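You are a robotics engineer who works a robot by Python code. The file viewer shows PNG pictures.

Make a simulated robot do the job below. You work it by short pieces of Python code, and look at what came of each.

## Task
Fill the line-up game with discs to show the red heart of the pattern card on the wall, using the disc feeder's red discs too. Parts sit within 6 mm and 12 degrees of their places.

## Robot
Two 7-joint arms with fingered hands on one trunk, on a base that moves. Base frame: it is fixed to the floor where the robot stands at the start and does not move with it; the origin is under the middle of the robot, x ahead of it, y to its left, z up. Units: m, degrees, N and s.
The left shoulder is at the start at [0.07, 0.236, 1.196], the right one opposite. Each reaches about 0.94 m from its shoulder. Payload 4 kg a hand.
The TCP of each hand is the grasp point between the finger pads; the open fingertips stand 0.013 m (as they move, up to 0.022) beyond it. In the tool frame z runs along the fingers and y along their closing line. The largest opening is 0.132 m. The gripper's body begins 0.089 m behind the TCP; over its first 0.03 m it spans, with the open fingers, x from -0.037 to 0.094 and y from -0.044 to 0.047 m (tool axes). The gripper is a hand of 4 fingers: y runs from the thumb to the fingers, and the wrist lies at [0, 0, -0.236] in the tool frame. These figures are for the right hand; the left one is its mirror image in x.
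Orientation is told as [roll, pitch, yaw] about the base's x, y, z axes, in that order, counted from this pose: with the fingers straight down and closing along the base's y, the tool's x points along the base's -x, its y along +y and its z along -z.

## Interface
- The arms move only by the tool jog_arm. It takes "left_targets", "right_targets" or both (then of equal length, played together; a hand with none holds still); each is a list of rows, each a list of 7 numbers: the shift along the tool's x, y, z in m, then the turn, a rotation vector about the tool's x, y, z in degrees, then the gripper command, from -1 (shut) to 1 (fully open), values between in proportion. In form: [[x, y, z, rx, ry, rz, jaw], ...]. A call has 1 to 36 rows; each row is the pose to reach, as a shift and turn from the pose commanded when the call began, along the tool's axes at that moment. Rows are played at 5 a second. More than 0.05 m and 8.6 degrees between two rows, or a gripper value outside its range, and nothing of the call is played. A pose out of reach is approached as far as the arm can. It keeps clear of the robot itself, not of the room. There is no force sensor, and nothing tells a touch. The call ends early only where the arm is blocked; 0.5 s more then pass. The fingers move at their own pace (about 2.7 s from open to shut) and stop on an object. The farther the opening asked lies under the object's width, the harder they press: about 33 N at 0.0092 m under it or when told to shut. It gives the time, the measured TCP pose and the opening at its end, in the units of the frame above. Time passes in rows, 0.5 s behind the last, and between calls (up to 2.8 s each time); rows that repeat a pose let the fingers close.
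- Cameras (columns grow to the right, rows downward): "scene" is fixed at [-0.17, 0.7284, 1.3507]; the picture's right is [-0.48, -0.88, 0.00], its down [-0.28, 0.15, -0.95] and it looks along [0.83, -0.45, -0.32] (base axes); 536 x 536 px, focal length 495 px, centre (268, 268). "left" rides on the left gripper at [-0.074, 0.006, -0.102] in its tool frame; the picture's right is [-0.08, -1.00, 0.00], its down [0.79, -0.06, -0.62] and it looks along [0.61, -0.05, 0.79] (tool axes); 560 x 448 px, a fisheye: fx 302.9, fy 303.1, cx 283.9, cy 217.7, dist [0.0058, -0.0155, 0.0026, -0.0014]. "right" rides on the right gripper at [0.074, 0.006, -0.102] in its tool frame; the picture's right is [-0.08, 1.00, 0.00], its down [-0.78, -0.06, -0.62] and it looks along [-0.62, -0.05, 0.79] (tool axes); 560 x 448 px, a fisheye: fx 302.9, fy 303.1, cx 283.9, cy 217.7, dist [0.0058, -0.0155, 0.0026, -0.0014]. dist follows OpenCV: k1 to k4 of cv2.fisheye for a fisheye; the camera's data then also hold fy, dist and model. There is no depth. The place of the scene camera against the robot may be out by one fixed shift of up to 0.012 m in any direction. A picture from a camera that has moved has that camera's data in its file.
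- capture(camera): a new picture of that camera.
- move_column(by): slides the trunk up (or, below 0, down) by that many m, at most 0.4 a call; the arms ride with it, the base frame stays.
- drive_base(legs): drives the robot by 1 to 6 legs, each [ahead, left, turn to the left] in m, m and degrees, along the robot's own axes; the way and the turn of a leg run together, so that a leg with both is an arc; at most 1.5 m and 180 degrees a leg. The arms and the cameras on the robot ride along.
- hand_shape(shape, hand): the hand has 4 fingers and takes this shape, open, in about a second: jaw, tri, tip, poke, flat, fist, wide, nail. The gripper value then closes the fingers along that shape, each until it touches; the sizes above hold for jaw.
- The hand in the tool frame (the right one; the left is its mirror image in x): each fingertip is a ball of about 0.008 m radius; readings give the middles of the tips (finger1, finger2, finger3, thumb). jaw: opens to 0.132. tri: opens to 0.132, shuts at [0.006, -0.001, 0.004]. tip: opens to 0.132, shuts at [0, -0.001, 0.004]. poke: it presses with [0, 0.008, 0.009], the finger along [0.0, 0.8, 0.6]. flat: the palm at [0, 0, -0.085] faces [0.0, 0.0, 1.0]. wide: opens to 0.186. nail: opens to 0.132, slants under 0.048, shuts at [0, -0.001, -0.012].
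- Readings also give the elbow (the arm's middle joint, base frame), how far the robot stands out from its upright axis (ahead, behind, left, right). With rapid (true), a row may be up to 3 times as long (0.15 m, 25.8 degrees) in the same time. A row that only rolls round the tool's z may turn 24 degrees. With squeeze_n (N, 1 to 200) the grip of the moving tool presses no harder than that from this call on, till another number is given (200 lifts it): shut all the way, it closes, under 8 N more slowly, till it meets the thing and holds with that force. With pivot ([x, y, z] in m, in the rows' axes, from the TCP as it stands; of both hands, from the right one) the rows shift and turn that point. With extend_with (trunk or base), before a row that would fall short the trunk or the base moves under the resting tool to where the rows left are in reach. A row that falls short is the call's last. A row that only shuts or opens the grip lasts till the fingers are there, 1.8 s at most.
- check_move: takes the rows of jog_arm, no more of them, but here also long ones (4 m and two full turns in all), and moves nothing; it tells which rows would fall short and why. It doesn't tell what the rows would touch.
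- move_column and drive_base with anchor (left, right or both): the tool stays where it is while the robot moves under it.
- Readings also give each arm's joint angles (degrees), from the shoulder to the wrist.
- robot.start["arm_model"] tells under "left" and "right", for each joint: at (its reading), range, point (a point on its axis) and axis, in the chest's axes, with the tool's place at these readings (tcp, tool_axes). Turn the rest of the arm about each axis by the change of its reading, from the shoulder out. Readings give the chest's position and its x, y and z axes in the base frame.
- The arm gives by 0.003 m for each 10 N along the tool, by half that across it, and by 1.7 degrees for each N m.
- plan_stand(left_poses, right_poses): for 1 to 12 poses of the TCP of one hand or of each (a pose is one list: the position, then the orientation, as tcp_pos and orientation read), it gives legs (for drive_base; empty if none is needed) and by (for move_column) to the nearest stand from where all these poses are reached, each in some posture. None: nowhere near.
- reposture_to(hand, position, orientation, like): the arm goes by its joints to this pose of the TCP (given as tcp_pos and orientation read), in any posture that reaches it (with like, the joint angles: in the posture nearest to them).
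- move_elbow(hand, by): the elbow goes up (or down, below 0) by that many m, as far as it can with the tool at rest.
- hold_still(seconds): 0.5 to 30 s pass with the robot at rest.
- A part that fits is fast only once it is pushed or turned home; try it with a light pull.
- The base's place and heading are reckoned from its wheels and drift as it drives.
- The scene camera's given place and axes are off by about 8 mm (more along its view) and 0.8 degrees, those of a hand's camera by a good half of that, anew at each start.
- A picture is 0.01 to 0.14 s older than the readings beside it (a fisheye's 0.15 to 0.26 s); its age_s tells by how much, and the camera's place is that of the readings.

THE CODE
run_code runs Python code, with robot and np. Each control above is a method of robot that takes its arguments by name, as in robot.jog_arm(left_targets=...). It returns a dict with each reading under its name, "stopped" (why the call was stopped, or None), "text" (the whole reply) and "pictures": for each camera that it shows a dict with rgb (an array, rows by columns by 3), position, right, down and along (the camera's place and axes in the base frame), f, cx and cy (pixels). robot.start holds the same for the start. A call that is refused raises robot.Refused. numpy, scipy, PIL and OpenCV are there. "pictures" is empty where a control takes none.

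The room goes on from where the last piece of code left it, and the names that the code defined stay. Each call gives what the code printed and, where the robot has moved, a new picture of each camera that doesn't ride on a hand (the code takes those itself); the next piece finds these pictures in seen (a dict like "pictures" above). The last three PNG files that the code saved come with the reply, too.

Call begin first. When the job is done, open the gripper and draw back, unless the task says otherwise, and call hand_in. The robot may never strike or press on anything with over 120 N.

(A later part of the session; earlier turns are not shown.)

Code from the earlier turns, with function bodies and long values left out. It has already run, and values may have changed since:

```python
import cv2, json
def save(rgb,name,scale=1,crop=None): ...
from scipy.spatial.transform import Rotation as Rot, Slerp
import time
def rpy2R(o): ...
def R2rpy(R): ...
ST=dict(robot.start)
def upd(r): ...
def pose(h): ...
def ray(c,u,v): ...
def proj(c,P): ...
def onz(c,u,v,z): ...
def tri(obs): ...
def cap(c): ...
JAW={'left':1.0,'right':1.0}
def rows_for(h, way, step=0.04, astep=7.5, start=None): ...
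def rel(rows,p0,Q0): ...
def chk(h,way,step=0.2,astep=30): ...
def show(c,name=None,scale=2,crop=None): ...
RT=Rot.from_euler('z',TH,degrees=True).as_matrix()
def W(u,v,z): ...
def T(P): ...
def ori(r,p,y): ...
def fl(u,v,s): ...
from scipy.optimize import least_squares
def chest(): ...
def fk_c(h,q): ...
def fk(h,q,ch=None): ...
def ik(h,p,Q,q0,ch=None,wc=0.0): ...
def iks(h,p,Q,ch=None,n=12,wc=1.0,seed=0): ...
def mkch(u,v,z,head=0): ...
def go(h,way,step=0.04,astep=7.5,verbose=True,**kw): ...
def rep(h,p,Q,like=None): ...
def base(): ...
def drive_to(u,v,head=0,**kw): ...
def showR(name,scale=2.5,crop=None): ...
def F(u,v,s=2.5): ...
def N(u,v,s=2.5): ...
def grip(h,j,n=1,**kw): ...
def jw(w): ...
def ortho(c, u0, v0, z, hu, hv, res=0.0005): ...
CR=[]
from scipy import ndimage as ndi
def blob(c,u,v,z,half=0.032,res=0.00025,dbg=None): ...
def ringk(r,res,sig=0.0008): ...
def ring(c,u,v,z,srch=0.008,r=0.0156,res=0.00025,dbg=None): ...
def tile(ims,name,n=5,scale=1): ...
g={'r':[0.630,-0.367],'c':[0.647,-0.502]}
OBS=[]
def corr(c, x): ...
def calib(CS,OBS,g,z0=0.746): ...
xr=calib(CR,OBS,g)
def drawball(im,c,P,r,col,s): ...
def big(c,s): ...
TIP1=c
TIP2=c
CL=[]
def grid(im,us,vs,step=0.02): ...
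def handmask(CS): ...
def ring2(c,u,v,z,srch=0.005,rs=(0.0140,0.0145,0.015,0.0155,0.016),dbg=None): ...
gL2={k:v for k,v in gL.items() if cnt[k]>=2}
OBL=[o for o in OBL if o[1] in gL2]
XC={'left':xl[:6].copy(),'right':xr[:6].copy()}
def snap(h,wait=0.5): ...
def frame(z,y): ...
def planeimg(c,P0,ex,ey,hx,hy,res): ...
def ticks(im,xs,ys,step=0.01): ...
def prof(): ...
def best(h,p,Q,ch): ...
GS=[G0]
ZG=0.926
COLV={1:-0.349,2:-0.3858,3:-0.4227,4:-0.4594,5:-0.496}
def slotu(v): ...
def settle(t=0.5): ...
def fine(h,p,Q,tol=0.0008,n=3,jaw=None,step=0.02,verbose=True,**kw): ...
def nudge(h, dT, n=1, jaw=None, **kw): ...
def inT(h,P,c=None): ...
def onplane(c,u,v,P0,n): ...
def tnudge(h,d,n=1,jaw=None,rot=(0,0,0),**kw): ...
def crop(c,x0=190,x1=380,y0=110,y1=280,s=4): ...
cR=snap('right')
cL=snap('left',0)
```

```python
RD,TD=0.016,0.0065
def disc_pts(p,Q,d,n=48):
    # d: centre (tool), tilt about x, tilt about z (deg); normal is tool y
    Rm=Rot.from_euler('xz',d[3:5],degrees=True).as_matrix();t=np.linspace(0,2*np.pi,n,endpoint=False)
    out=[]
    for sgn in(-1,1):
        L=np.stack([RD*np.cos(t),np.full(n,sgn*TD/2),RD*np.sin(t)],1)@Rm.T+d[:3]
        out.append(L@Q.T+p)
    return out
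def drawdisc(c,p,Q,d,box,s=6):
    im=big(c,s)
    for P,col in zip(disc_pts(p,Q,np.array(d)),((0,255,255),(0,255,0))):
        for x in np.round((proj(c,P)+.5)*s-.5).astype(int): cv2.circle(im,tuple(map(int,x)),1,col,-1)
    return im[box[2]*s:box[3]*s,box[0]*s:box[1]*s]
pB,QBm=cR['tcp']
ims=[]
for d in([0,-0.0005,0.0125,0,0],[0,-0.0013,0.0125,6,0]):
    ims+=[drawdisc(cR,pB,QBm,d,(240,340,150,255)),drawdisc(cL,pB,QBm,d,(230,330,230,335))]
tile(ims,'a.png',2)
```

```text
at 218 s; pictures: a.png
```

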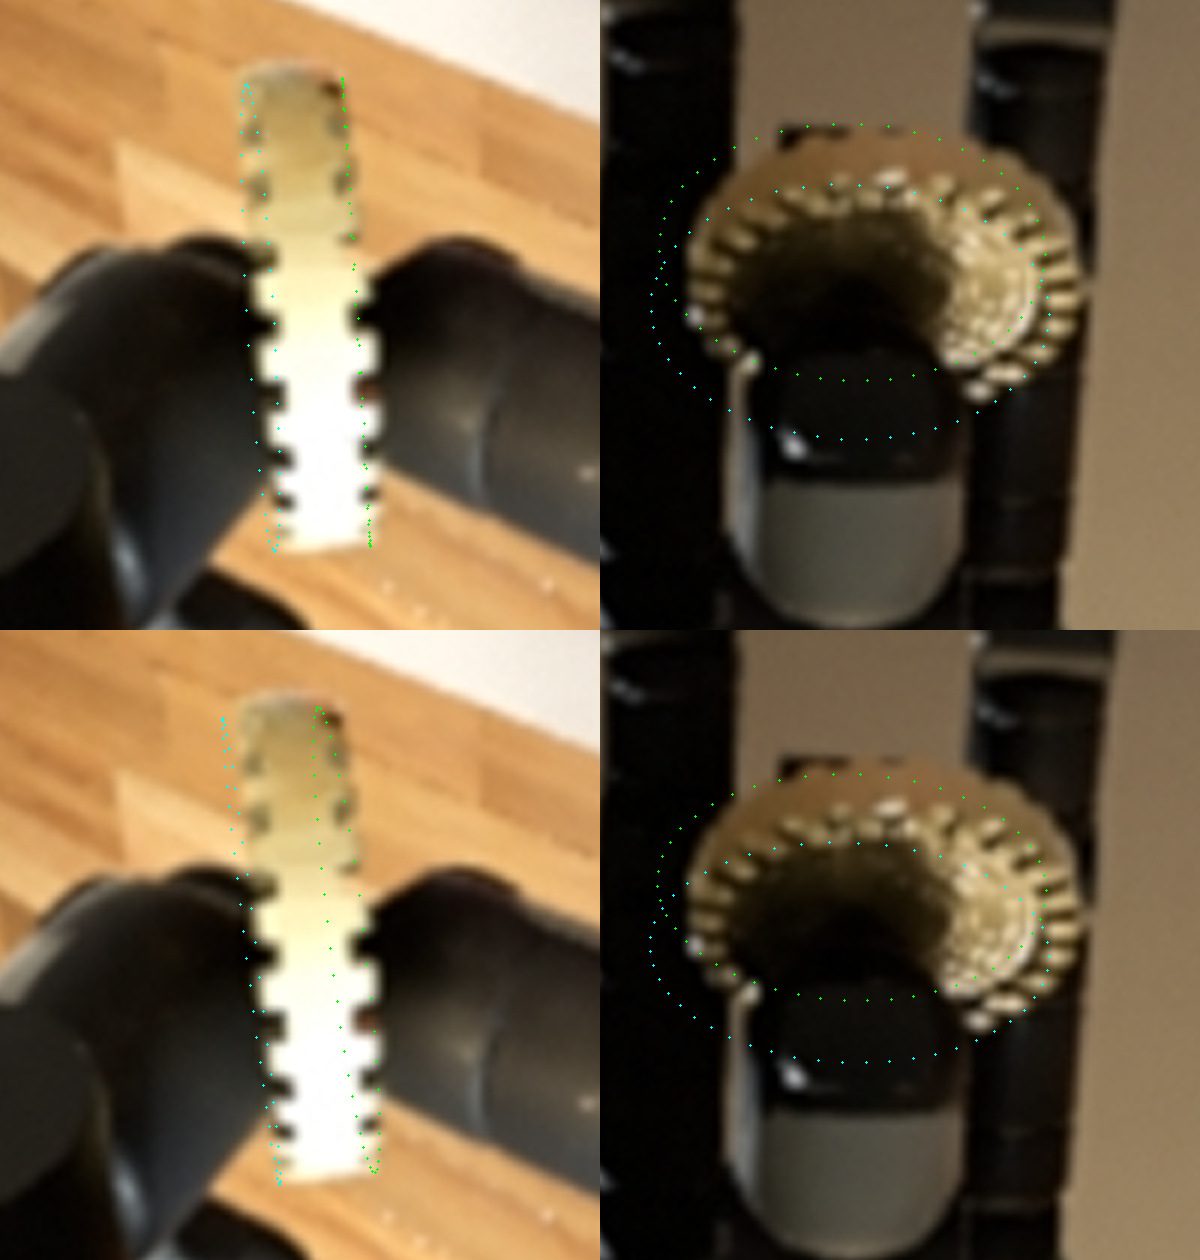

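```python
from scipy.optimize import minimize
def prep(c,sig):
    f=np.sqrt(np.asarray(c['rgb']).astype(np.float32)/255.)
    return cv2.GaussianBlur(f,(0,0),sig) if sig else f
def samp(f,px):
    return np.stack([ndi.map_coordinates(f[...,k],[px[:,1],px[:,0]],order=1,mode='nearest') for k in range(3)],1)
def contour(c,p,Q,d,mode):
    Rm=Q@Rot.from_euler('xz',d[3:5],degrees=True).as_matrix();C=p+Q@d[:3]
    o=Rm.T@(np.array(c['position'])-C);a0=np.arctan2(o[2],o[0]);ha=np.arccos(RD/np.hypot(o[0],o[2]))
    P=[];Nn=[];w=[]
    if mode=='edge':
        t=a0+np.linspace(-1,1,64)*(ha-0.08)
        for sg in(-1,1):
            P.append(np.stack([RD*np.cos(t),np.full(64,sg*TD/2),RD*np.sin(t)],1));Nn.append(np.tile([0,sg,0],(64,1)));w.append(np.ones(64))
        for t in(a0-ha,a0+ha):
            P.append(np.stack([np.full(8,RD*np.cos(t)),np.linspace(-.0022,.0022,8),np.full(8,RD*np.sin(t))],1));Nn.append(np.tile([np.cos(t),0,np.sin(t)],(8,1)));w.append(np.ones(8)*2)
    else:
        sg=np.sign(o[1])
        t=a0+np.linspace(-1,1,48)*ha
        P.append(np.stack([RD*np.cos(t),np.full(48,-sg*TD/2),RD*np.sin(t)],1));Nn.append(np.stack([np.cos(t),0*t,np.sin(t)],1));w.append(np.ones(48)*0.6)
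        t=a0+np.r_[np.linspace(ha-0.1,ha+0.8,16),-np.linspace(ha-0.1,ha+0.8,16)]
        P.append(np.stack([RD*np.cos(t),np.full(32,sg*TD/2),RD*np.sin(t)],1));Nn.append(np.stack([np.cos(t),0*t,np.sin(t)],1));w.append(np.ones(32))
    P=np.vstack(P)@Rm.T+C;Nn=np.vstack(Nn)@Rm.T
    return P,Nn,np.concatenate(w)
def escore(c,f,p,Q,d,mode,h=0.0005):
    P,Nn,w=contour(c,p,Q,d,mode)
    g=np.linalg.norm(samp(f,proj(c,P-Nn*h))-samp(f,proj(c,P+Nn*h)),axis=1)
    return (w*np.minimum(g,0.35)**0.7).sum()
def fitdisc(cR,cL=None,d0=(0,-0.0005,0.0125,2,0),sd=(0.003,0.002,0.003,6,6)):
    p,Q=cR['tcp'];d0=np.array(d0,float);sc=np.array([1e-3,1e-3,1e-3,3,3]+[1e-3]*2);x=np.zeros(7);sd=np.r_[sd,0.0007,0.0007]
    for sig,h in((2.5,0.0012),(1.2,0.0007),(0.6,0.0004)):
        fR=prep(cR,sig);fL=prep(cL,sig) if cL is not None else None
        def cost(x):
            e=x*sc;d=d0+e[:5];v=-escore(cR,fR,p,Q,d,'edge',h)
            if cL is not None: v-=escore(cL,fL,p+Q@np.array([0,e[5],e[6]]),Q,d,'face',h)
            return v+0.5*((e/sd)**2).sum()
        r=minimize(cost,x,method='Nelder-Mead',options=dict(initial_simplex=x+np.vstack([np.zeros(7),np.eye(7)*sig*0.6]),maxfev=500,xatol=0.02,fatol=0.01));x=r.x
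    d=d0+(x*sc)[:5];return d,-r.fun,(x*sc)[5:]
def tipof(d):
    Rm=Rot.from_euler('xz',d[3:5],degrees=True).as_matrix();return d[:3]+Rm@np.array([0,0,RD])
t0=time.time()
d,sv,e=fitdisc(cR,cL);print(d,sv,e,tipof(d),time.time()-t0)
d2,sv,e2=fitdisc(cR,None,d0=[d[0],-0.0005,d[2],2,0],sd=(0.0007,0.002,0.002,6,6));print(d2,sv,tipof(d2))
tile([drawdisc(cR,pB,QBm,d,(240,340,150,255)),drawdisc(cL,pB+QBm@np.r_[0,e],QBm,d,(230,330,230,335))],'a.png',2)
```

```text
[ 0.0023 -0.      0.0104  1.21   -0.6343] 60.20061761050318 [0.0014 0.0011] [ 0.0023 -0.0004  0.0264] 0.844871997833252
[ 0.0017 -0.0006  0.0107  3.5191  0.3359] 44.88764211519817 [ 0.0017 -0.0015  0.0267]
at 218 s; pictures: a.png
```

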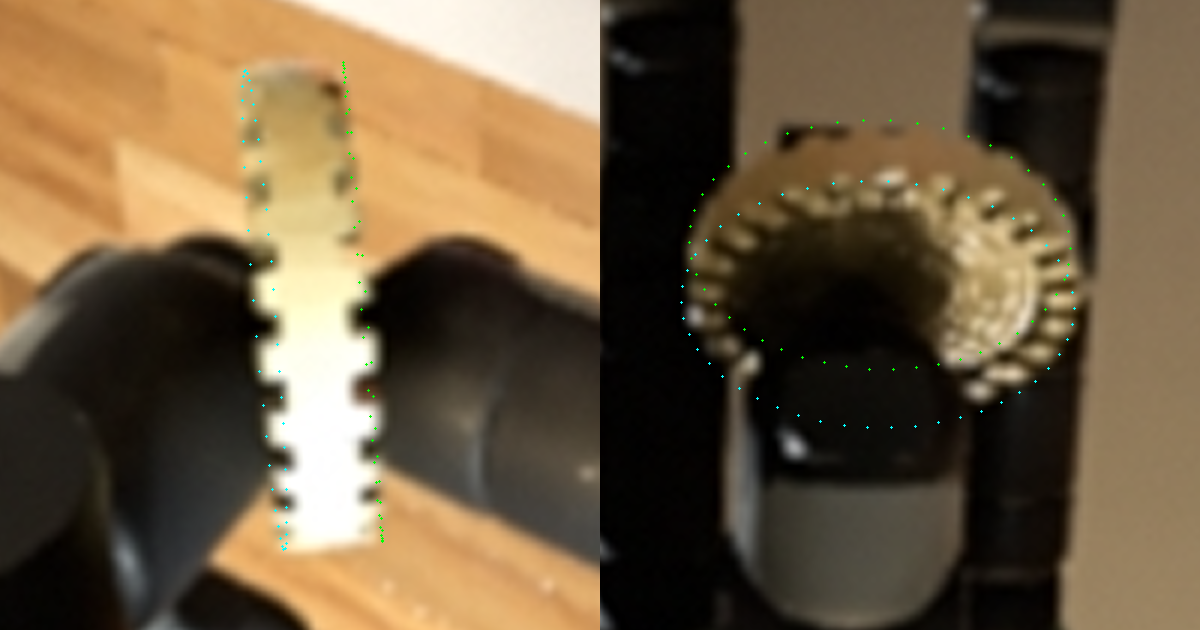

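```python
def calib2(CS,OBS,g,zk):
    ks=list(g)
    def f(x):
        out=[]
        for i,k,px,s in OBS:
            P=x[6+3*ks.index(k):9+3*ks.index(k)]
            out+=list(proj(corr(CS[i],x),W(*P))[0]-px)
        return np.r_[out,x[:3]/0.006*0.7,x[3:6]/0.008*0.7,[(x[8+3*ks.index(k)]-z)/0.0006*0.7 for k,z in zk.items()]]
    x0=np.r_[np.zeros(6),np.array([[*g[k],0.746] for k in ks]).ravel()]
    r=least_squares(f,x0,loss='soft_l1',x_scale=0.001)
    print('shift mm',r.x[:3]*1000,'turn deg',np.degrees(r.x[3:6]),'rms',np.sqrt(np.mean(f(r.x)[:2*len(OBS)]**2)));print(r.x[6:].reshape(-1,3));return r.x
xr2=calib2(CR,OBS,g,{'r':0.7458,'c':0.7458});xl2=calib2(CL,OBL,gL2,{'c1':0.7458,'r1':0.7458,'c2':0.7458})
MOUNT={}
for h,CS in(('right',CR+[TIP1,TIP2]),('left',CL)):
    ts=[c['tcp'][1].T@(c['position']-c['tcp'][0]) for c in CS]
    Rs=Rot.from_matrix([c['tcp'][1].T@np.array([c['right'],c['down'],c['along']]).T for c in CS])
    MOUNT[h]=(np.mean(ts,0),Rs.mean().as_matrix());print(h,np.mean(ts,0),np.std(ts,0),Rs.mean().as_matrix().T)
def camtcp(c,h):
    C=Rot.from_matrix(np.array([c['right'],c['down'],c['along']]).T).as_matrix();Q=C@MOUNT[h][1].T
    return np.array(c['position'])-Q@MOUNT[h][0],Q
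ims=[]
for c in(TIP1,TIP2):
    im=big(c,4);p,Q=camtcp(c,'right')
    for t,r in zip(c['tips'][1::2],(0.008,0.009)):
        drawball(im,corr(c,xr),p+Q@t,r,(0,255,0),4);drawball(im,corr(c,xr2),p+Q@t,r,(255,0,255),4)
    ims.append(im[700:1100,700:1700])
tile(ims,'a.png',1)
```

```text
shift mm [-1.4306 -4.6668 12.3151] turn deg [-0.3881 -0.4114 -0.2647] rms 0.7728184949152674
[[ 0.6286 -0.371   0.7449]
 [ 0.6455 -0.4995  0.7457]]
shift mm [1.459  0.4883 4.6973] turn deg [-0.0736  0.485  -0.005 ] rms 0.6963080915136294
[[ 0.5929 -0.0211  0.7453]
 [ 0.5957 -0.0859  0.7455]
 [ 0.7134  0.0667  0.7458]
 [ 0.696  -0.0115  0.7488]
 [ 0.6985 -0.0468  0.7475]
 [ 0.7    -0.0817  0.7482]
 [ 0.6627 -0.0478  0.7483]
 [ 0.6646 -0.0827  0.7481]]
right [ 0.0739  0.0062 -0.1025] [0.0006 0.0007 0.0006] [[-0.0777  0.997  -0.0001]
 [-0.7847 -0.0612 -0.6168]
 [-0.615  -0.0478  0.7871]]
left [-0.0739  0.0059 -0.1014] [0.0007 0.0009 0.0009] [[-0.0774 -0.997  -0.0003]
 [ 0.7848 -0.0608 -0.6167]
 [ 0.6149 -0.0479  0.7872]]
at 218 s; pictures: a.png
```

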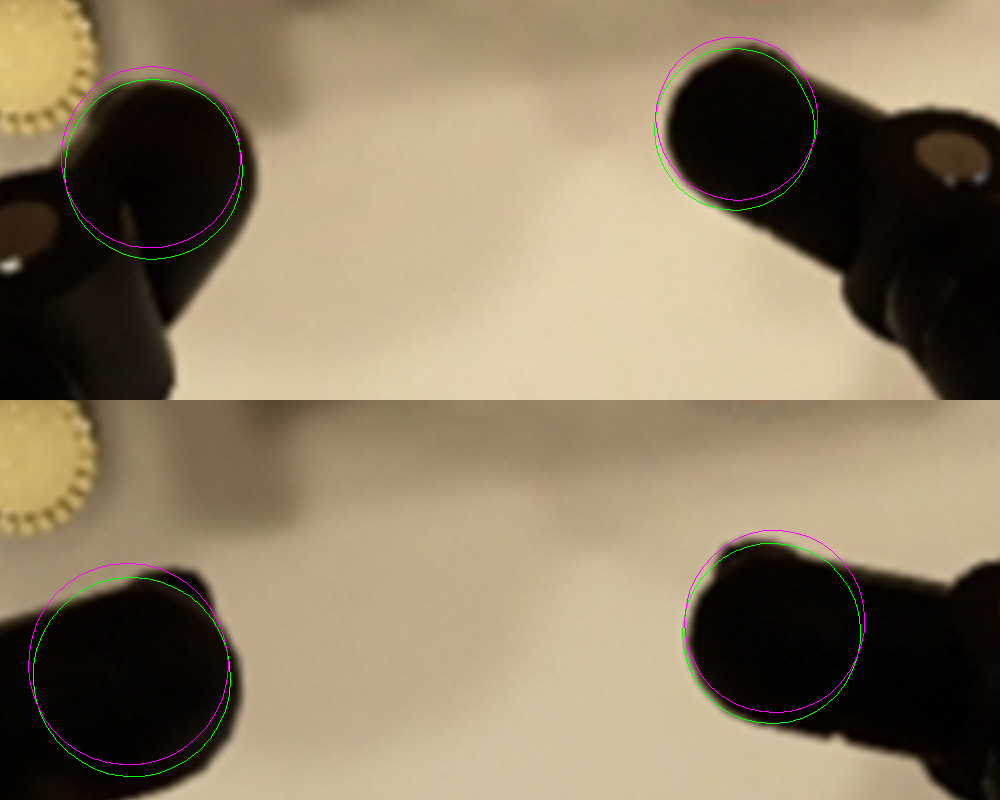

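```python
XC['left']=xl2[:6].copy();ZD=0.746
def snap(h,wait=0.5):
    if wait: upd(robot.hold_still(seconds=wait))
    p=robot.capture(camera=h)['pictures'][h]
    if h!='scene':
        p['hand']=h;p['tcp']=camtcp(p,h);p['tips']=np.array(ST[h+'_fingertips']);p['q']=ST[h+'_joint angles']
        p=corr(p,XC[h])
    return p
def roll(h,deg):
    n=int(np.ceil(abs(deg)/20));tnudge(h,[0,0,0],n=n,rot=(0,0,deg))
def slotfit(c,col,z=None,dbg=None):
    z=ZG if z is None else z
    res=0.0002;vc=COLV[col]
    im,us,vs=ortho(c,slotu(vc),vc+0.022,z,0.02,0.05,res)
    return im,us,vs
go('right',[(W(0.64,-0.30,0.97),None),(W(0.64,-0.42,1.0),ori(0,0,180))])
roll('right',270)
print(R2rpy(RT.T@pose('right')[1]),ST['right_joint angles'])
go('right',[(W(0.72,-0.46,1.02),ori(0,0,-91)),(W(0.93,-0.46,1.01),None),(W(slotu(COLV[4]),COLV[4],0.968),None)])
c=snap('right');save(c['rgb'],'a.png',2.5)
save(grid(*slotfit(c,4),0.01),'b.png',2)
```

```text
right T [ 0.6375 -0.42    0.9993] [  0.   -0.1 180. ] err [-2.5 -0.  -0.7] 0.1 w 0.0039 q [ 106   46 -124  138  -67   -9  -94] t 221.0
[ -0.1   0.3 -87.8] [88.2, 51.0, -100.8, 137.6, -82.3, -9.9, 173.1]
right T [ 0.9494 -0.4591  0.9699] [  0.3  -0.2 -91.3] err [-0.2  0.3  1.9] 0.5 w 0.004 q [  94   23 -119   61  -67   16  130] t 227.7
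at 228 s; pictures: scene, a.png, b.png
```

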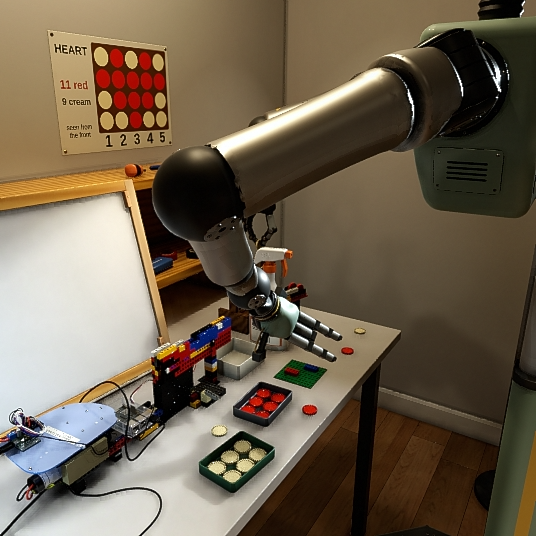

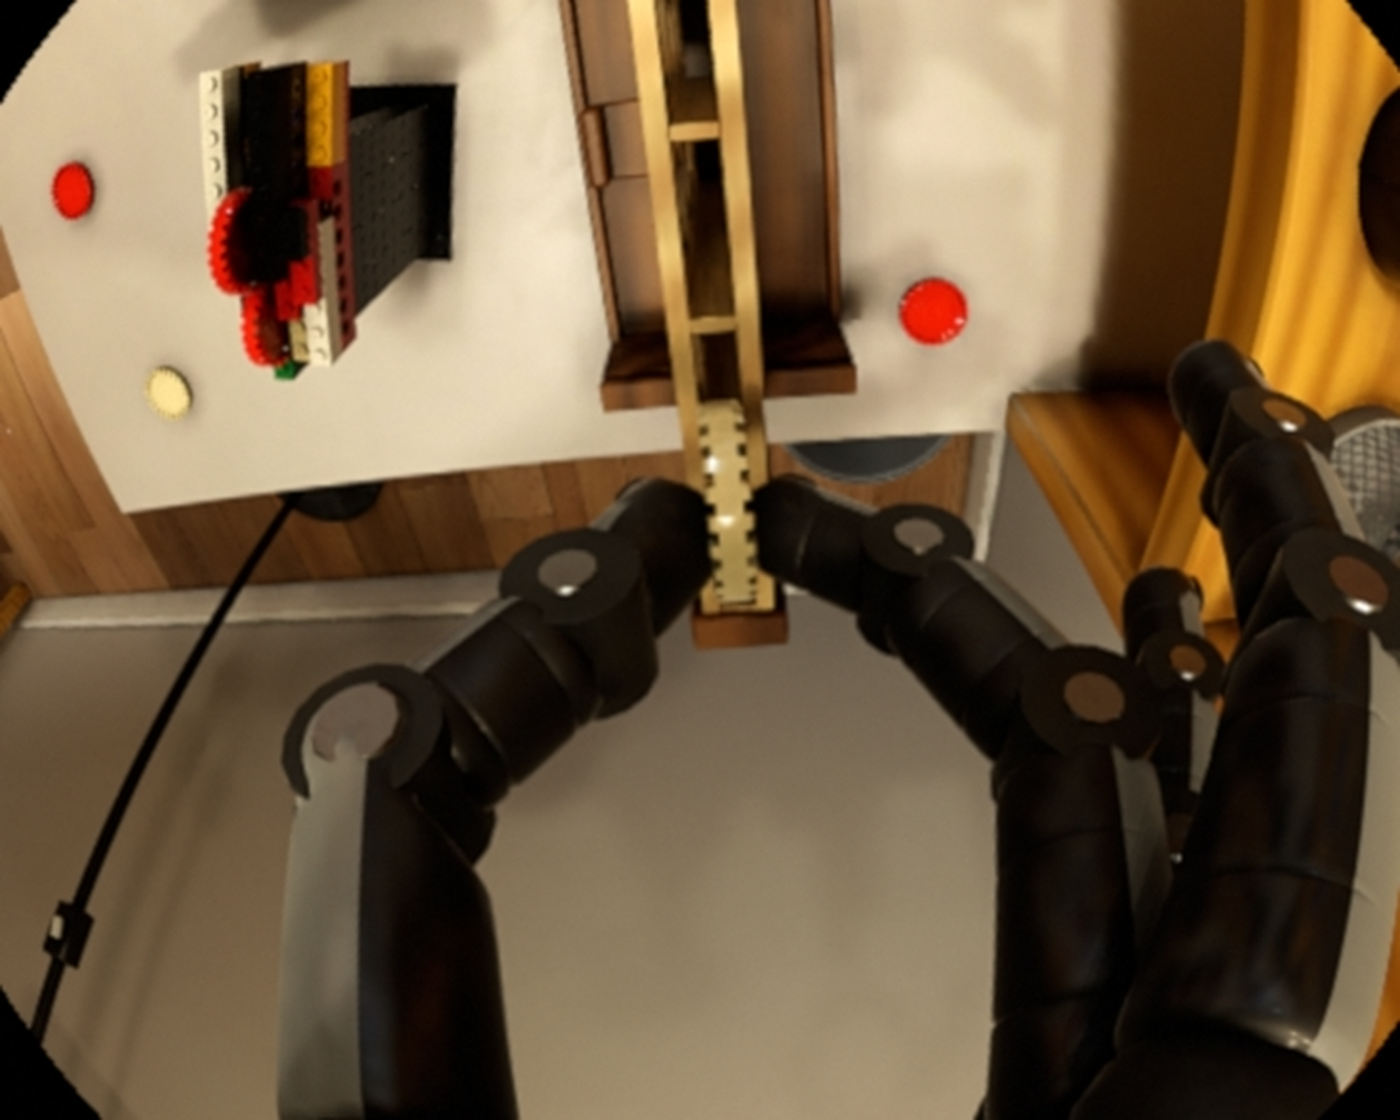

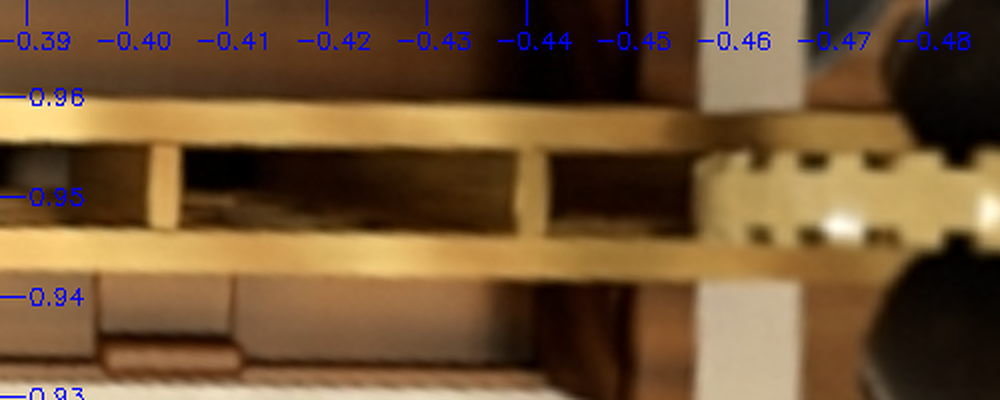

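```python
PITCH=0.0368;G0P=np.array([slotu(-0.4227),-0.4225,-1.05])   # centre of col 3, heading
def gpt(gp,a,b,z=None):
    # a across (to +u), b along (to +v) from the centre of column 3
    an=np.radians(gp[2]);a=np.asarray(a,float);b=np.asarray(b,float)
    P=np.stack([gp[0]+a*np.cos(an)-b*np.sin(an),gp[1]+a*np.sin(an)+b*np.cos(an),0*a+0*b+(ZG if z is None else z)],-1)
    return P@RT.T
def gedges():
    A=[];B=[];NA=[];NB=[];w=[]
    b=np.arange(-0.091,0.0911,0.001)
    for a,wt in((-0.0045,1),(0.0045,1),(-0.0085,.6),(0.0085,.6)):
        A+=[a]*len(b);B+=list(b);NA+=[1]*len(b);NB+=[0]*len(b);w+=[wt]*len(b)
    for k in(-2.5,-1.5,-.5,.5,1.5,2.5):
        for e in(-0.0014,0.0014):
            a=np.linspace(-0.003,0.003,7);A+=list(a);B+=[k*PITCH+e]*7;NA+=[0]*7;NB+=[1]*7;w+=[1.5]*7
    return [np.array(x,float) for x in(A,B,NA,NB,w)]
GE=gedges()
def fitgame(c,occl=True):
    A,B,NA,NB,w=GE;px=proj(c,gpt(G0P,A,B))
    m=(px[:,1]>4)&(px[:,1]<400)
    if occl: m&=~((px[:,1]>150)&(px[:,1]<262))
    A,B,NA,NB,w=[x[m] for x in GE];x=np.zeros(3);sc=np.array([1e-3,1e-3,0.5])
    for sig,h in((1.5,0.0009),(0.7,0.0005)):
        f=prep(c,sig)
        def cost(x):
            gp=G0P+x*sc
            g=np.linalg.norm(samp(f,proj(c,gpt(gp,A-NA*h,B-NB*h)))-samp(f,proj(c,gpt(gp,A+NA*h,B+NB*h))),axis=1)
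            return -(w*np.minimum(g,0.4)**0.7).sum()+0.5*(x[2]/0.6)**2*3
        if sig>1: x=min(([a,b,0] for a in np.arange(-2.5,2.6,.5) for b in np.arange(-2.,2.1,.5)),key=lambda t:cost(np.array(t)));x=np.array(x,float)
        x=minimize(cost,x,method='Nelder-Mead',options=dict(initial_simplex=x+np.vstack([np.zeros(3),np.eye(3)*0.4]),xatol=0.02,fatol=0.01)).x
    return G0P+x*sc
def colb(col): return (3-col)*PITCH
def viewins(c,gp,d,box=(235,345,60,275),s=4):
    im=big(c,s);A,B,NA,NB,w=GE
    for x in np.round((proj(c,gpt(gp,A[::2],B[::2]))+.5)*s-.5).astype(int): cv2.circle(im,tuple(map(int,x)),0,(255,0,255),-1)
    if d is not None:
        for P,col in zip(disc_pts(*c['tcp'],np.array(d)),((0,255,255),(0,255,0))):
            for x in np.round((proj(c,P)+.5)*s-.5).astype(int): cv2.circle(im,tuple(map(int,x)),1,col,-1)
    return im[box[2]*s:box[3]*s,box[0]*s:box[1]*s]
def offsets(c,gp,d,col):
    p,Q=c['tcp'];G=RT@Rot.from_euler('z',gp[2],degrees=True).as_matrix()
    Rm=Q@Rot.from_euler('xz',d[3:5],degrees=True).as_matrix();n=G.T@Rm[:,1];n=n*np.sign(n[0])
    C=G.T@(p+Q@d[:3]-gpt(gp,0.,colb(col)));dn=np.array([0,0,-1.])-n*(-n[2]);dn/=np.linalg.norm(dn)
    return C,C+RD*dn,np.degrees(np.arcsin(n[2])),np.degrees(np.arctan2(n[1],n[0]))
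dprev=np.array([0.002,-0.0003,0.0106,2.4,0])
gp=fitgame(c);d,sv,_=fitdisc(c,None,d0=dprev,sd=(0.0007,0.001,0.0015,3,3))
print(gp,d,sv);print(offsets(c,gp,d,4))
save(viewins(c,gp,d),'a.png')
for cc in GS: print(fitgame(cc))
```

```text
[ 0.9506 -0.4221 -1.0303] [ 0.0022 -0.0002  0.009   3.8294  4.1783] 50.68571857881059
(array([-0.0002,  0.0022,  0.0345]), array([-0.0012,  0.0023,  0.0185]), np.float64(-3.493279736501723), np.float64(-4.5036088916928385))
[ 0.9499 -0.4219 -0.9656]
[ 0.9501 -0.4224 -0.8926]
[ 0.9512 -0.4216 -0.9933]
[ 0.9504 -0.4224 -1.0539]
[ 0.9519 -0.4222 -1.06  ]
at 228 s; pictures: a.png
```

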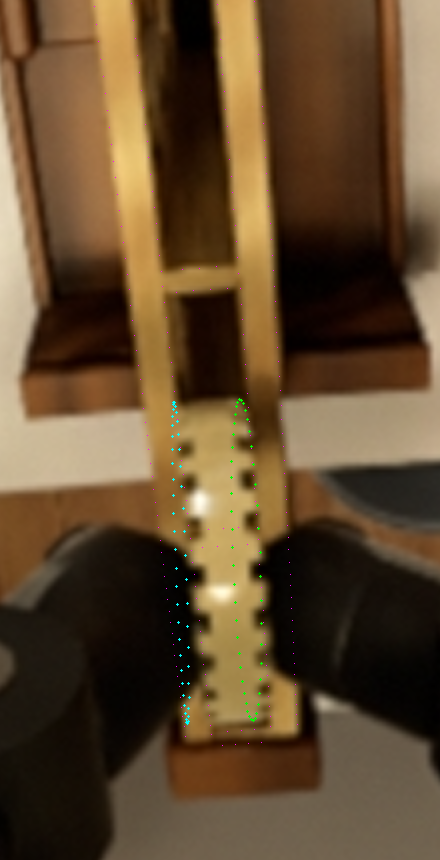

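```python
def tcp_from_corr(c,h):
    x=XC[h];C2=np.array([c['right'],c['down'],c['along']]).T;C=C2@Rot.from_rotvec(x[3:6]).as_matrix().T
    return camtcp(dict(position=c['position']-C@x[:3],right=C[:,0],down=C[:,1],along=C[:,2]),h)
cR['tcp']=tcp_from_corr(cR,'right')
dA,sv,e=fitdisc(cR,cL,sd=(0.003,0.002,0.003,4,2));print(dA,sv,e,tipof(dA))
print(offsets(c,gp,dA,4))
def align(c,gp,d,col,h_tip,rot=True,n=2):
    C,B,tilt,yaw=offsets(c,gp,d,col)
    p,Q=c['tcp'];G=RT@Rot.from_euler('z',gp[2],degrees=True).as_matrix()
    Bw=gpt(gp,0.,colb(col))+G@B
    dR=Rot.from_rotvec(G@np.radians([0,tilt,-yaw])).as_matrix() if rot else np.eye(3)
    tgt=gpt(gp,0.,colb(col))+np.array([0,0,h_tip])
    p2=tgt+dR@(p-Bw)
    tnudge('right',Q.T@(p2-p),n=n,rot=np.degrees(Rot.from_matrix(Q.T@dR@Q).as_rotvec()))
align(c,gp,dA,4,0.004,n=3)
c=snap('right');gp=fitgame(c);print(gp,offsets(c,gp,dA,4))
save(viewins(c,gp,dA,s=5),'a.png')
```

```text
[ 0.0018  0.0013  0.0098  1.789  -0.6968] 59.04369111988379 [0.0012 0.0009] [0.0018 0.0008 0.0258]
(array([0.0013, 0.0018, 0.0338]), array([0.0009, 0.0018, 0.0178]), np.float64(-1.4587569333432122), np.float64(0.3726151079787731))
[ 0.9509 -0.4226 -1.0339] (array([0.0004, 0.0003, 0.0192]), array([0.0004, 0.0003, 0.0032]), np.float64(-0.18096171106785983), np.float64(0.17670775077699205))
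at 230 s; pictures: scene, a.png
```

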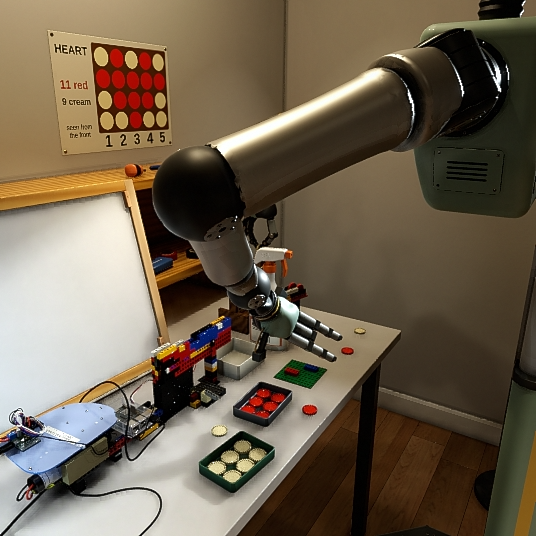

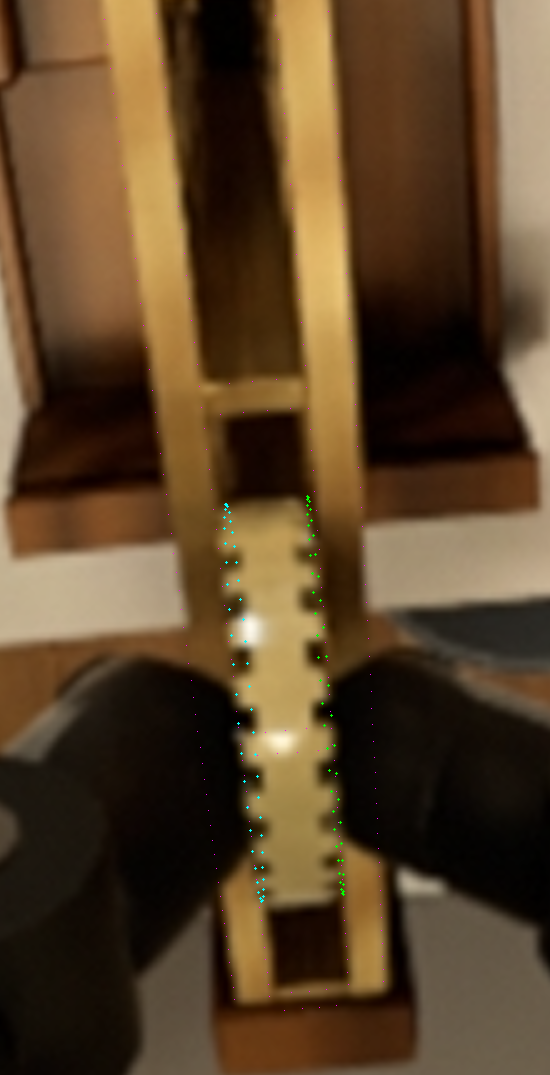

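```python
c0=c
align(c,gp,dA,4,-0.009,rot=False,n=4)
c=snap('right');gp=fitgame(c);print(gp,offsets(c,gp,dA,4),ST['right_width'])
tile([viewins(c0,gp,None,s=5),viewins(c,gp,dA,s=5)],'a.png',2)
```

```text
[ 0.9503 -0.4224 -0.9807] (array([0.0006, 0.0012, 0.0067]), array([ 0.0005,  0.0012, -0.0093]), np.float64(-0.2992607201342279), np.float64(0.007127111665615238)) 0.004
at 231 s; pictures: scene, a.png
```

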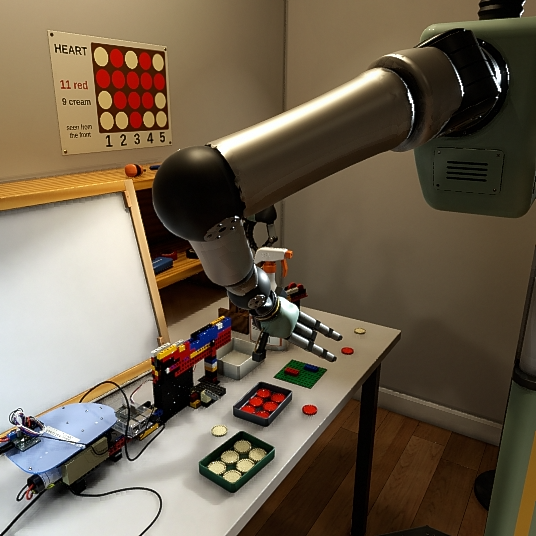

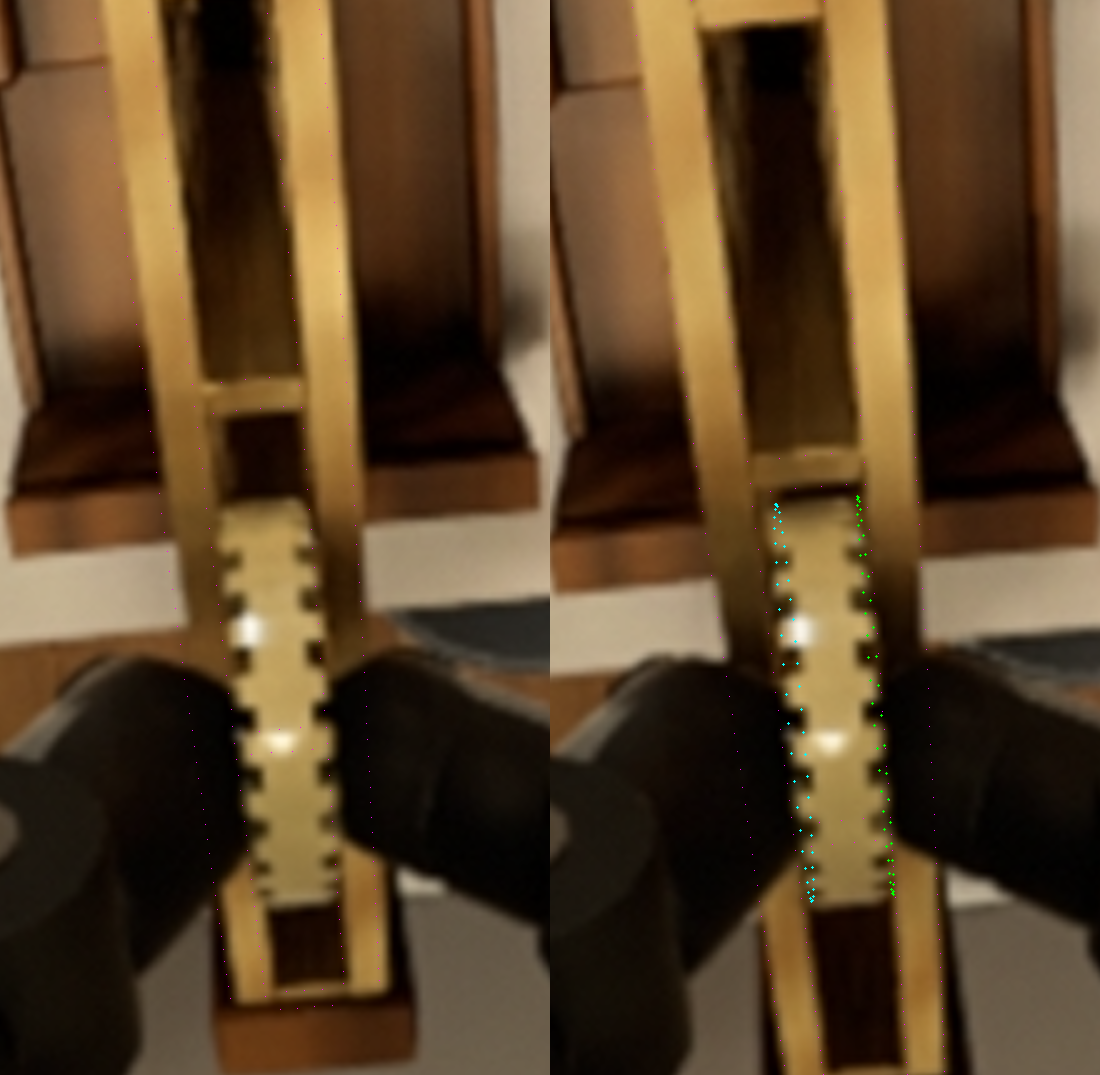

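```python
grip('right',jw(0.018),n=2)
c=snap('right');im1=viewins(c,gp,None,s=3)
go('right',[(pose('right')[0]+[0,0,0.07],None),(W(0.76,-0.46,1.02),None),(W(0.68,-0.45,1.0),ori(0,0,0))])
c=snap('right');save(c['rgb'][::-1,::-1],'a.png',2.5);save(im1,'b.png')
```

```text
grip -0.727 0.0186 [[0.0231, 0.0991, -0.0092], [0.0, 0.0176, 0.0056], [-0.0225, 0.1021, -0.012], [-0.0003, -0.0192, 0.004]] None
right T [ 0.6803 -0.452   1.0009] [0.  0.  0.3] err [ 0.3 -2.   0.9] 0.3 w 0.0186 q [ 105   52 -120  131  -70   -5   74] t 238.5
at 239 s; pictures: scene, a.png, b.png
```

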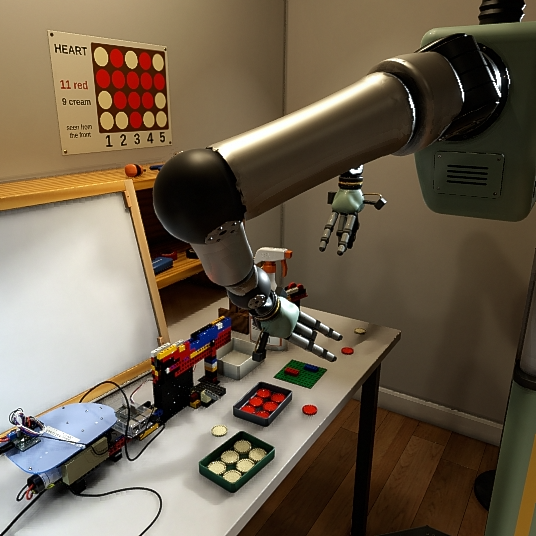

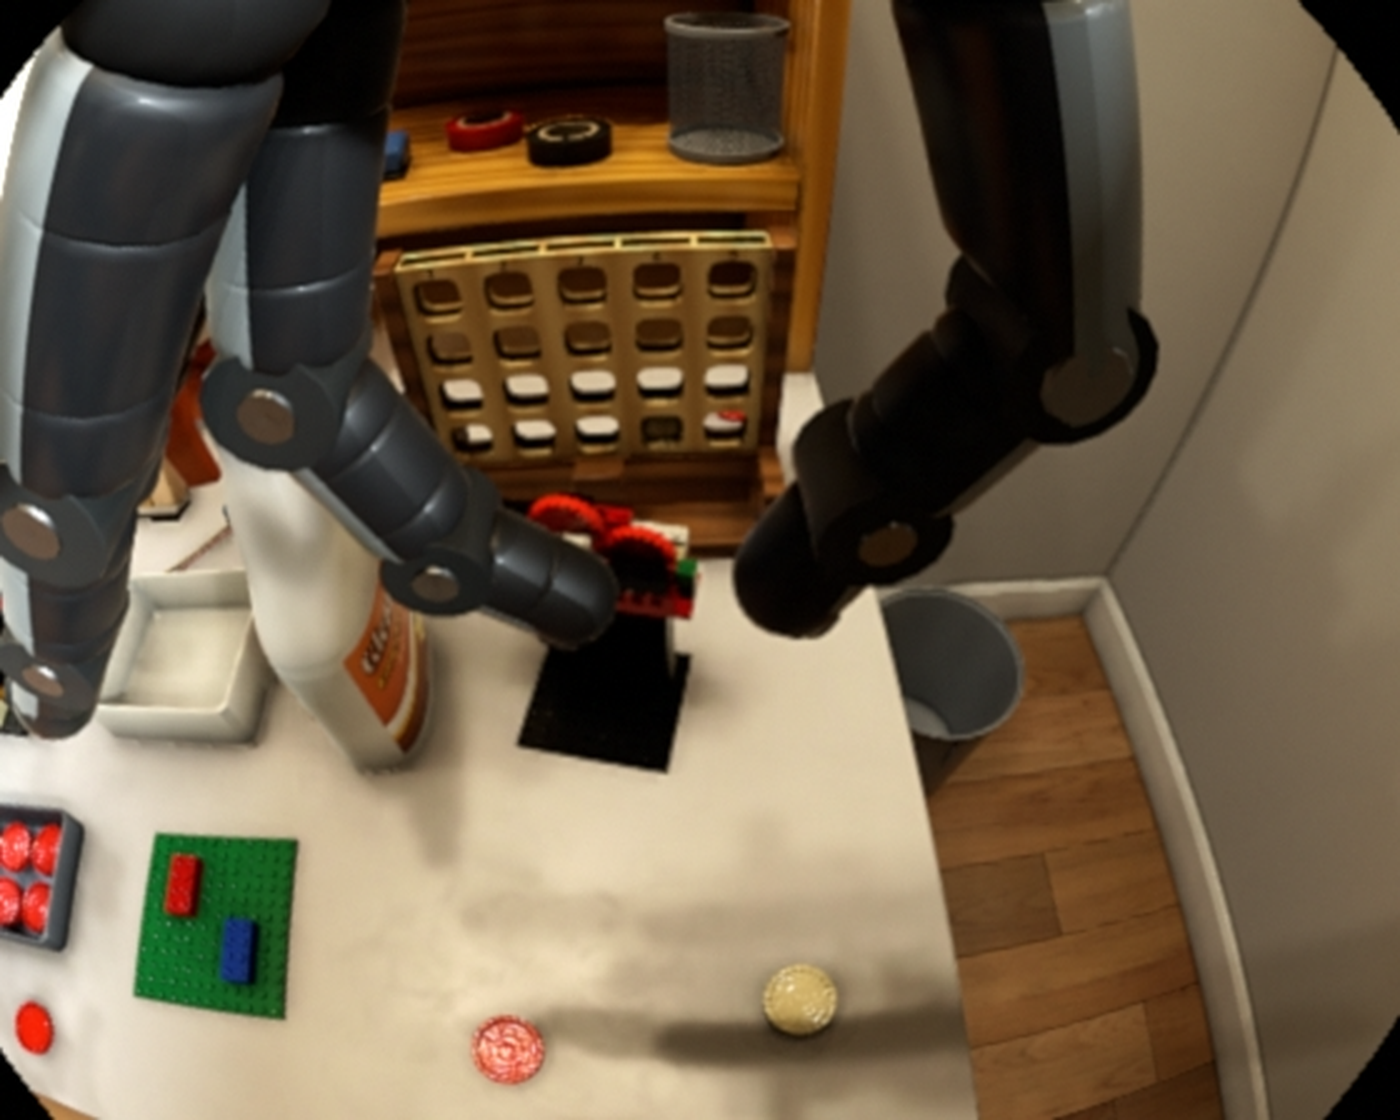

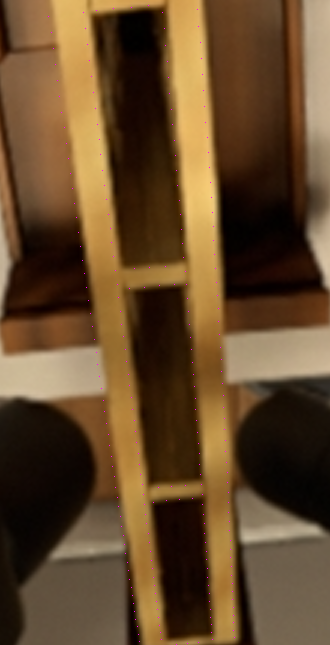

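```python
BOARD={1:[],2:[],3:[],4:['c'],5:[]}
go('left',[(W(0.63,-0.09,0.86),ori(0,0,75)),(W(0.595,-0.088,0.79),ori(0,0,45))])
upd(robot.hand_shape(shape='tip',hand='left'));grip('left',jw(0.04));settle()
c=snap('left');b,s_,r=ring2(c,0.595,-0.088,ZD,srch=0.01);print(b,s_,r)
Q=ori(0,0,45);D=W(b[0],b[1],0.758)+Q[:,1]*0.0012
fine('left',D,Q)
nudge('left',[0,0,-0.006],n=2);c0=snap('left');print(T(pose('left')[0]),ST['left_fingertips'][1::2])
grip('left',-1,n=2,squeeze_n=2)
c1=snap('left',1.0);print(T(pose('left')[0]),ST['left_width'],ST['left_fingertips'])
nudge('left',[0,0,0.008],n=4)
c2=snap('left');print(T(pose('left')[0]),ST['left_width'],ST['left_fingertips'])
tile([crop(x,200,370,140,280,3) for x in(c0,c1,c2)],'a.png',3)
```

```text
left T [ 0.5976 -0.0888  0.7885] [ 0.2  0.1 45.1] err [ 2.6 -0.8 -1.5] 0.2 w 0.0428 q [  67   28 -120  114  -59  -34  -52] t 242.0
grip -0.394 0.0401 [[-0.0229, 0.103, -0.0121], [0.0006, 0.027, 0.005], [0.0224, 0.1019, -0.0134], [-0.0003, -0.0304, 0.0039]] None
[ 0.5976 -0.0886  0.746 ] 0.33306419922373587 0.014
left fine [ 0.5983 -0.0883  0.7578] err [ 1.6 -0.5 -0.2] 0.1 n 3 w 0.0401
[ 0.5984 -0.0875  0.7533] [[0.0002, 0.0278, 0.0054], [-0.0003, -0.0304, 0.0039]]
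grip -1 0.027 [[-0.0229, 0.103, -0.0121], [0.0005, 0.021, 0.0054], [0.0224, 0.1019, -0.0134], [0.0001, -0.0247, 0.0038]] None
[ 0.5984 -0.0879  0.7535] 0.0275 [[-0.0233, 0.0952, -0.0062], [-0.0003, 0.0202, 0.0048], [0.0227, 0.0959, -0.006], [0.0001, -0.0247, 0.0038]]
[ 0.5994 -0.0862  0.7608] 0.0075 [[-0.0228, 0.1017, -0.0108], [-0.0003, 0.0104, 0.0054], [0.0231, 0.1028, -0.012], [0.0004, -0.0134, 0.0043]]
at 256 s; pictures: scene, a.png
```

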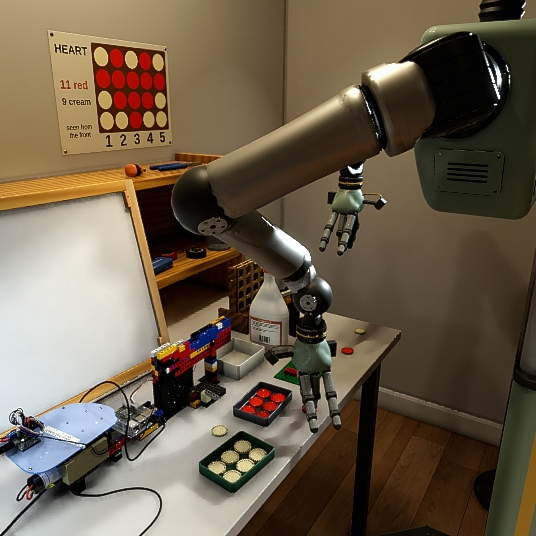

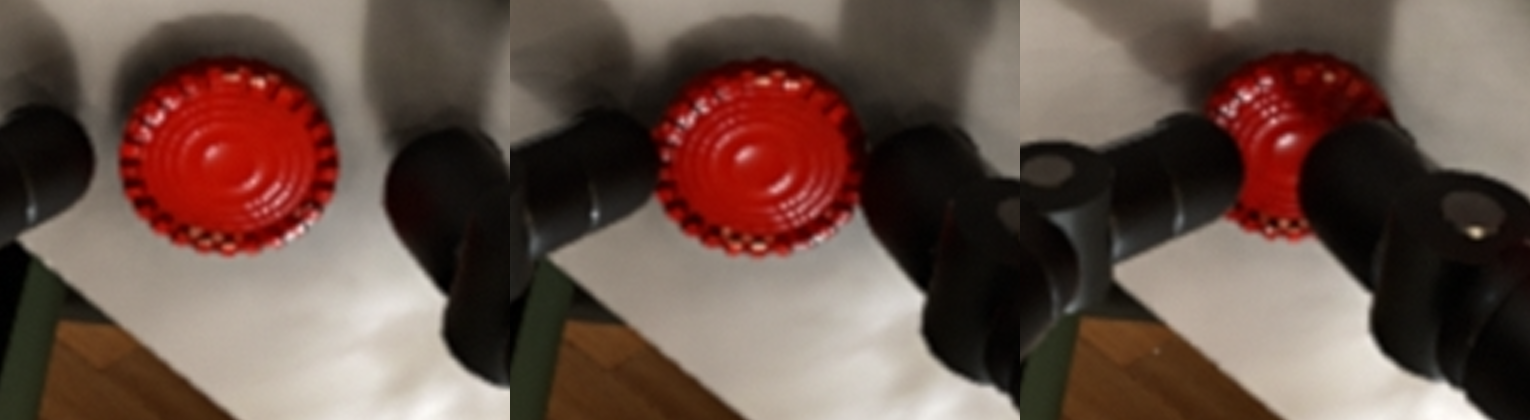

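```python
go('left',[(W(0.598,-0.088,0.775),ori(0,0,45))],verbose=False)
grip('left',jw(0.04),squeeze_n=5);settle()
c=snap('left');b,s_,r=ring2(c,0.598,-0.088,ZD,srch=0.01);print(b,s_,r)
grip('left',jw(0.017),n=3)
Q=ori(0,0,45);D=W(b[0],b[1],0.763)+Q[:,1]*0.0035
fine('left',D,Q)
ca=snap('left',0)
z=0.763
for i in range(4):
    nudge('left',[0,0,-0.0018]);z-=0.0018
    print(round(z,4),T(pose('left')[0]),ST['left_fingertips'][1::2],ST['left_width'])
c0=snap('left')
tile([crop(x,220,350,150,260,6) for x in(ca,c0)],'a.png',2)
```

```text
grip -0.394 0.0387 [[-0.0229, 0.1001, -0.01], [-0.0003, 0.0283, 0.005], [0.022, 0.1015, -0.0129], [-0.0009, -0.0303, 0.0038]] None
[ 0.5978 -0.0902  0.746 ] 0.35127339352834647 0.014
grip -0.742 0.0158 [[-0.0227, 0.0961, -0.0052], [-0.0003, 0.0123, 0.0042], [0.0231, 0.0992, -0.0099], [-0.0006, -0.0171, 0.0028]] None
left fine [ 0.5957 -0.0883  0.7627] err [ 0.4 -0.5 -0.3] 0.4 n 2 w 0.0168
0.7612 [ 0.5965 -0.0886  0.7615] [[-0.0008, 0.0158, 0.0048], [-0.0008, -0.0183, 0.004]] 0.0168
0.7594 [ 0.5968 -0.0875  0.7601] [[-0.0008, 0.0158, 0.0048], [-0.0008, -0.0183, 0.004]] 0.0168
0.7576 [ 0.5953 -0.0884  0.7599] [[0.0002, 0.0171, 0.0054], [0.0002, -0.0162, 0.0028]] 0.0173
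0.7558 [ 0.5951 -0.0886  0.7596] [[0.0002, 0.0171, 0.0054], [0.0002, -0.0162, 0.0028]] 0.0177
at 265 s; pictures: scene, a.png
```

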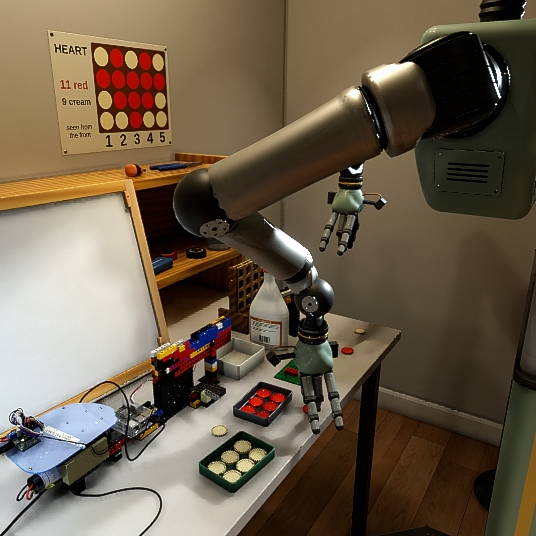

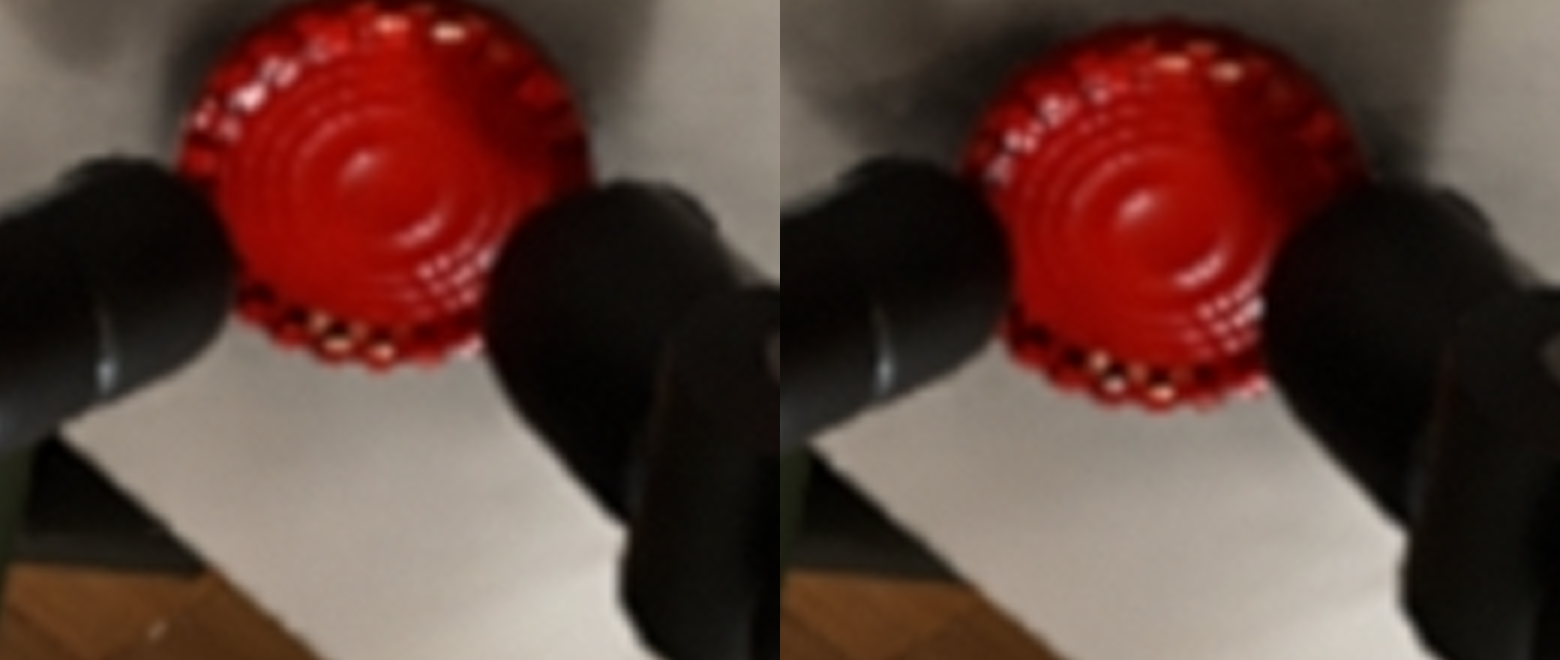

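```python
nudge('left',[0,0,0.002]);print(T(pose('left')[0]))
grip('left',-1,n=2,squeeze_n=5)
c1=snap('left',1.0);print(T(pose('left')[0]),ST['left_width'],ST['left_fingertips'])
nudge('left',[0,0,0.008],n=4)
c2=snap('left');print(T(pose('left')[0]),ST['left_width'],ST['left_fingertips'])
tile([crop(x,220,350,130,260,6) for x in(c1,c2)],'a.png',2)
```

```text
[ 0.596  -0.0899  0.76  ]
grip -1 0.0122 [[-0.0231, 0.0951, -0.0056], [0.0004, 0.0151, 0.0045], [0.0227, 0.0978, -0.0092], [0.0001, -0.0163, 0.0037]] None
[ 0.5963 -0.0905  0.7601] 0.0122 [[-0.0228, 0.0892, -0.0014], [0.0004, 0.0151, 0.0045], [0.0229, 0.085, 0.0], [0.0001, -0.0163, 0.0037]]
[ 0.5969 -0.0892  0.7652] 0.0122 [[-0.0228, 0.0892, -0.0014], [-0.0004, 0.0152, 0.0056], [0.023, 0.0822, 0.0011], [0.0001, -0.0163, 0.0037]]
at 270 s; pictures: scene, a.png
```

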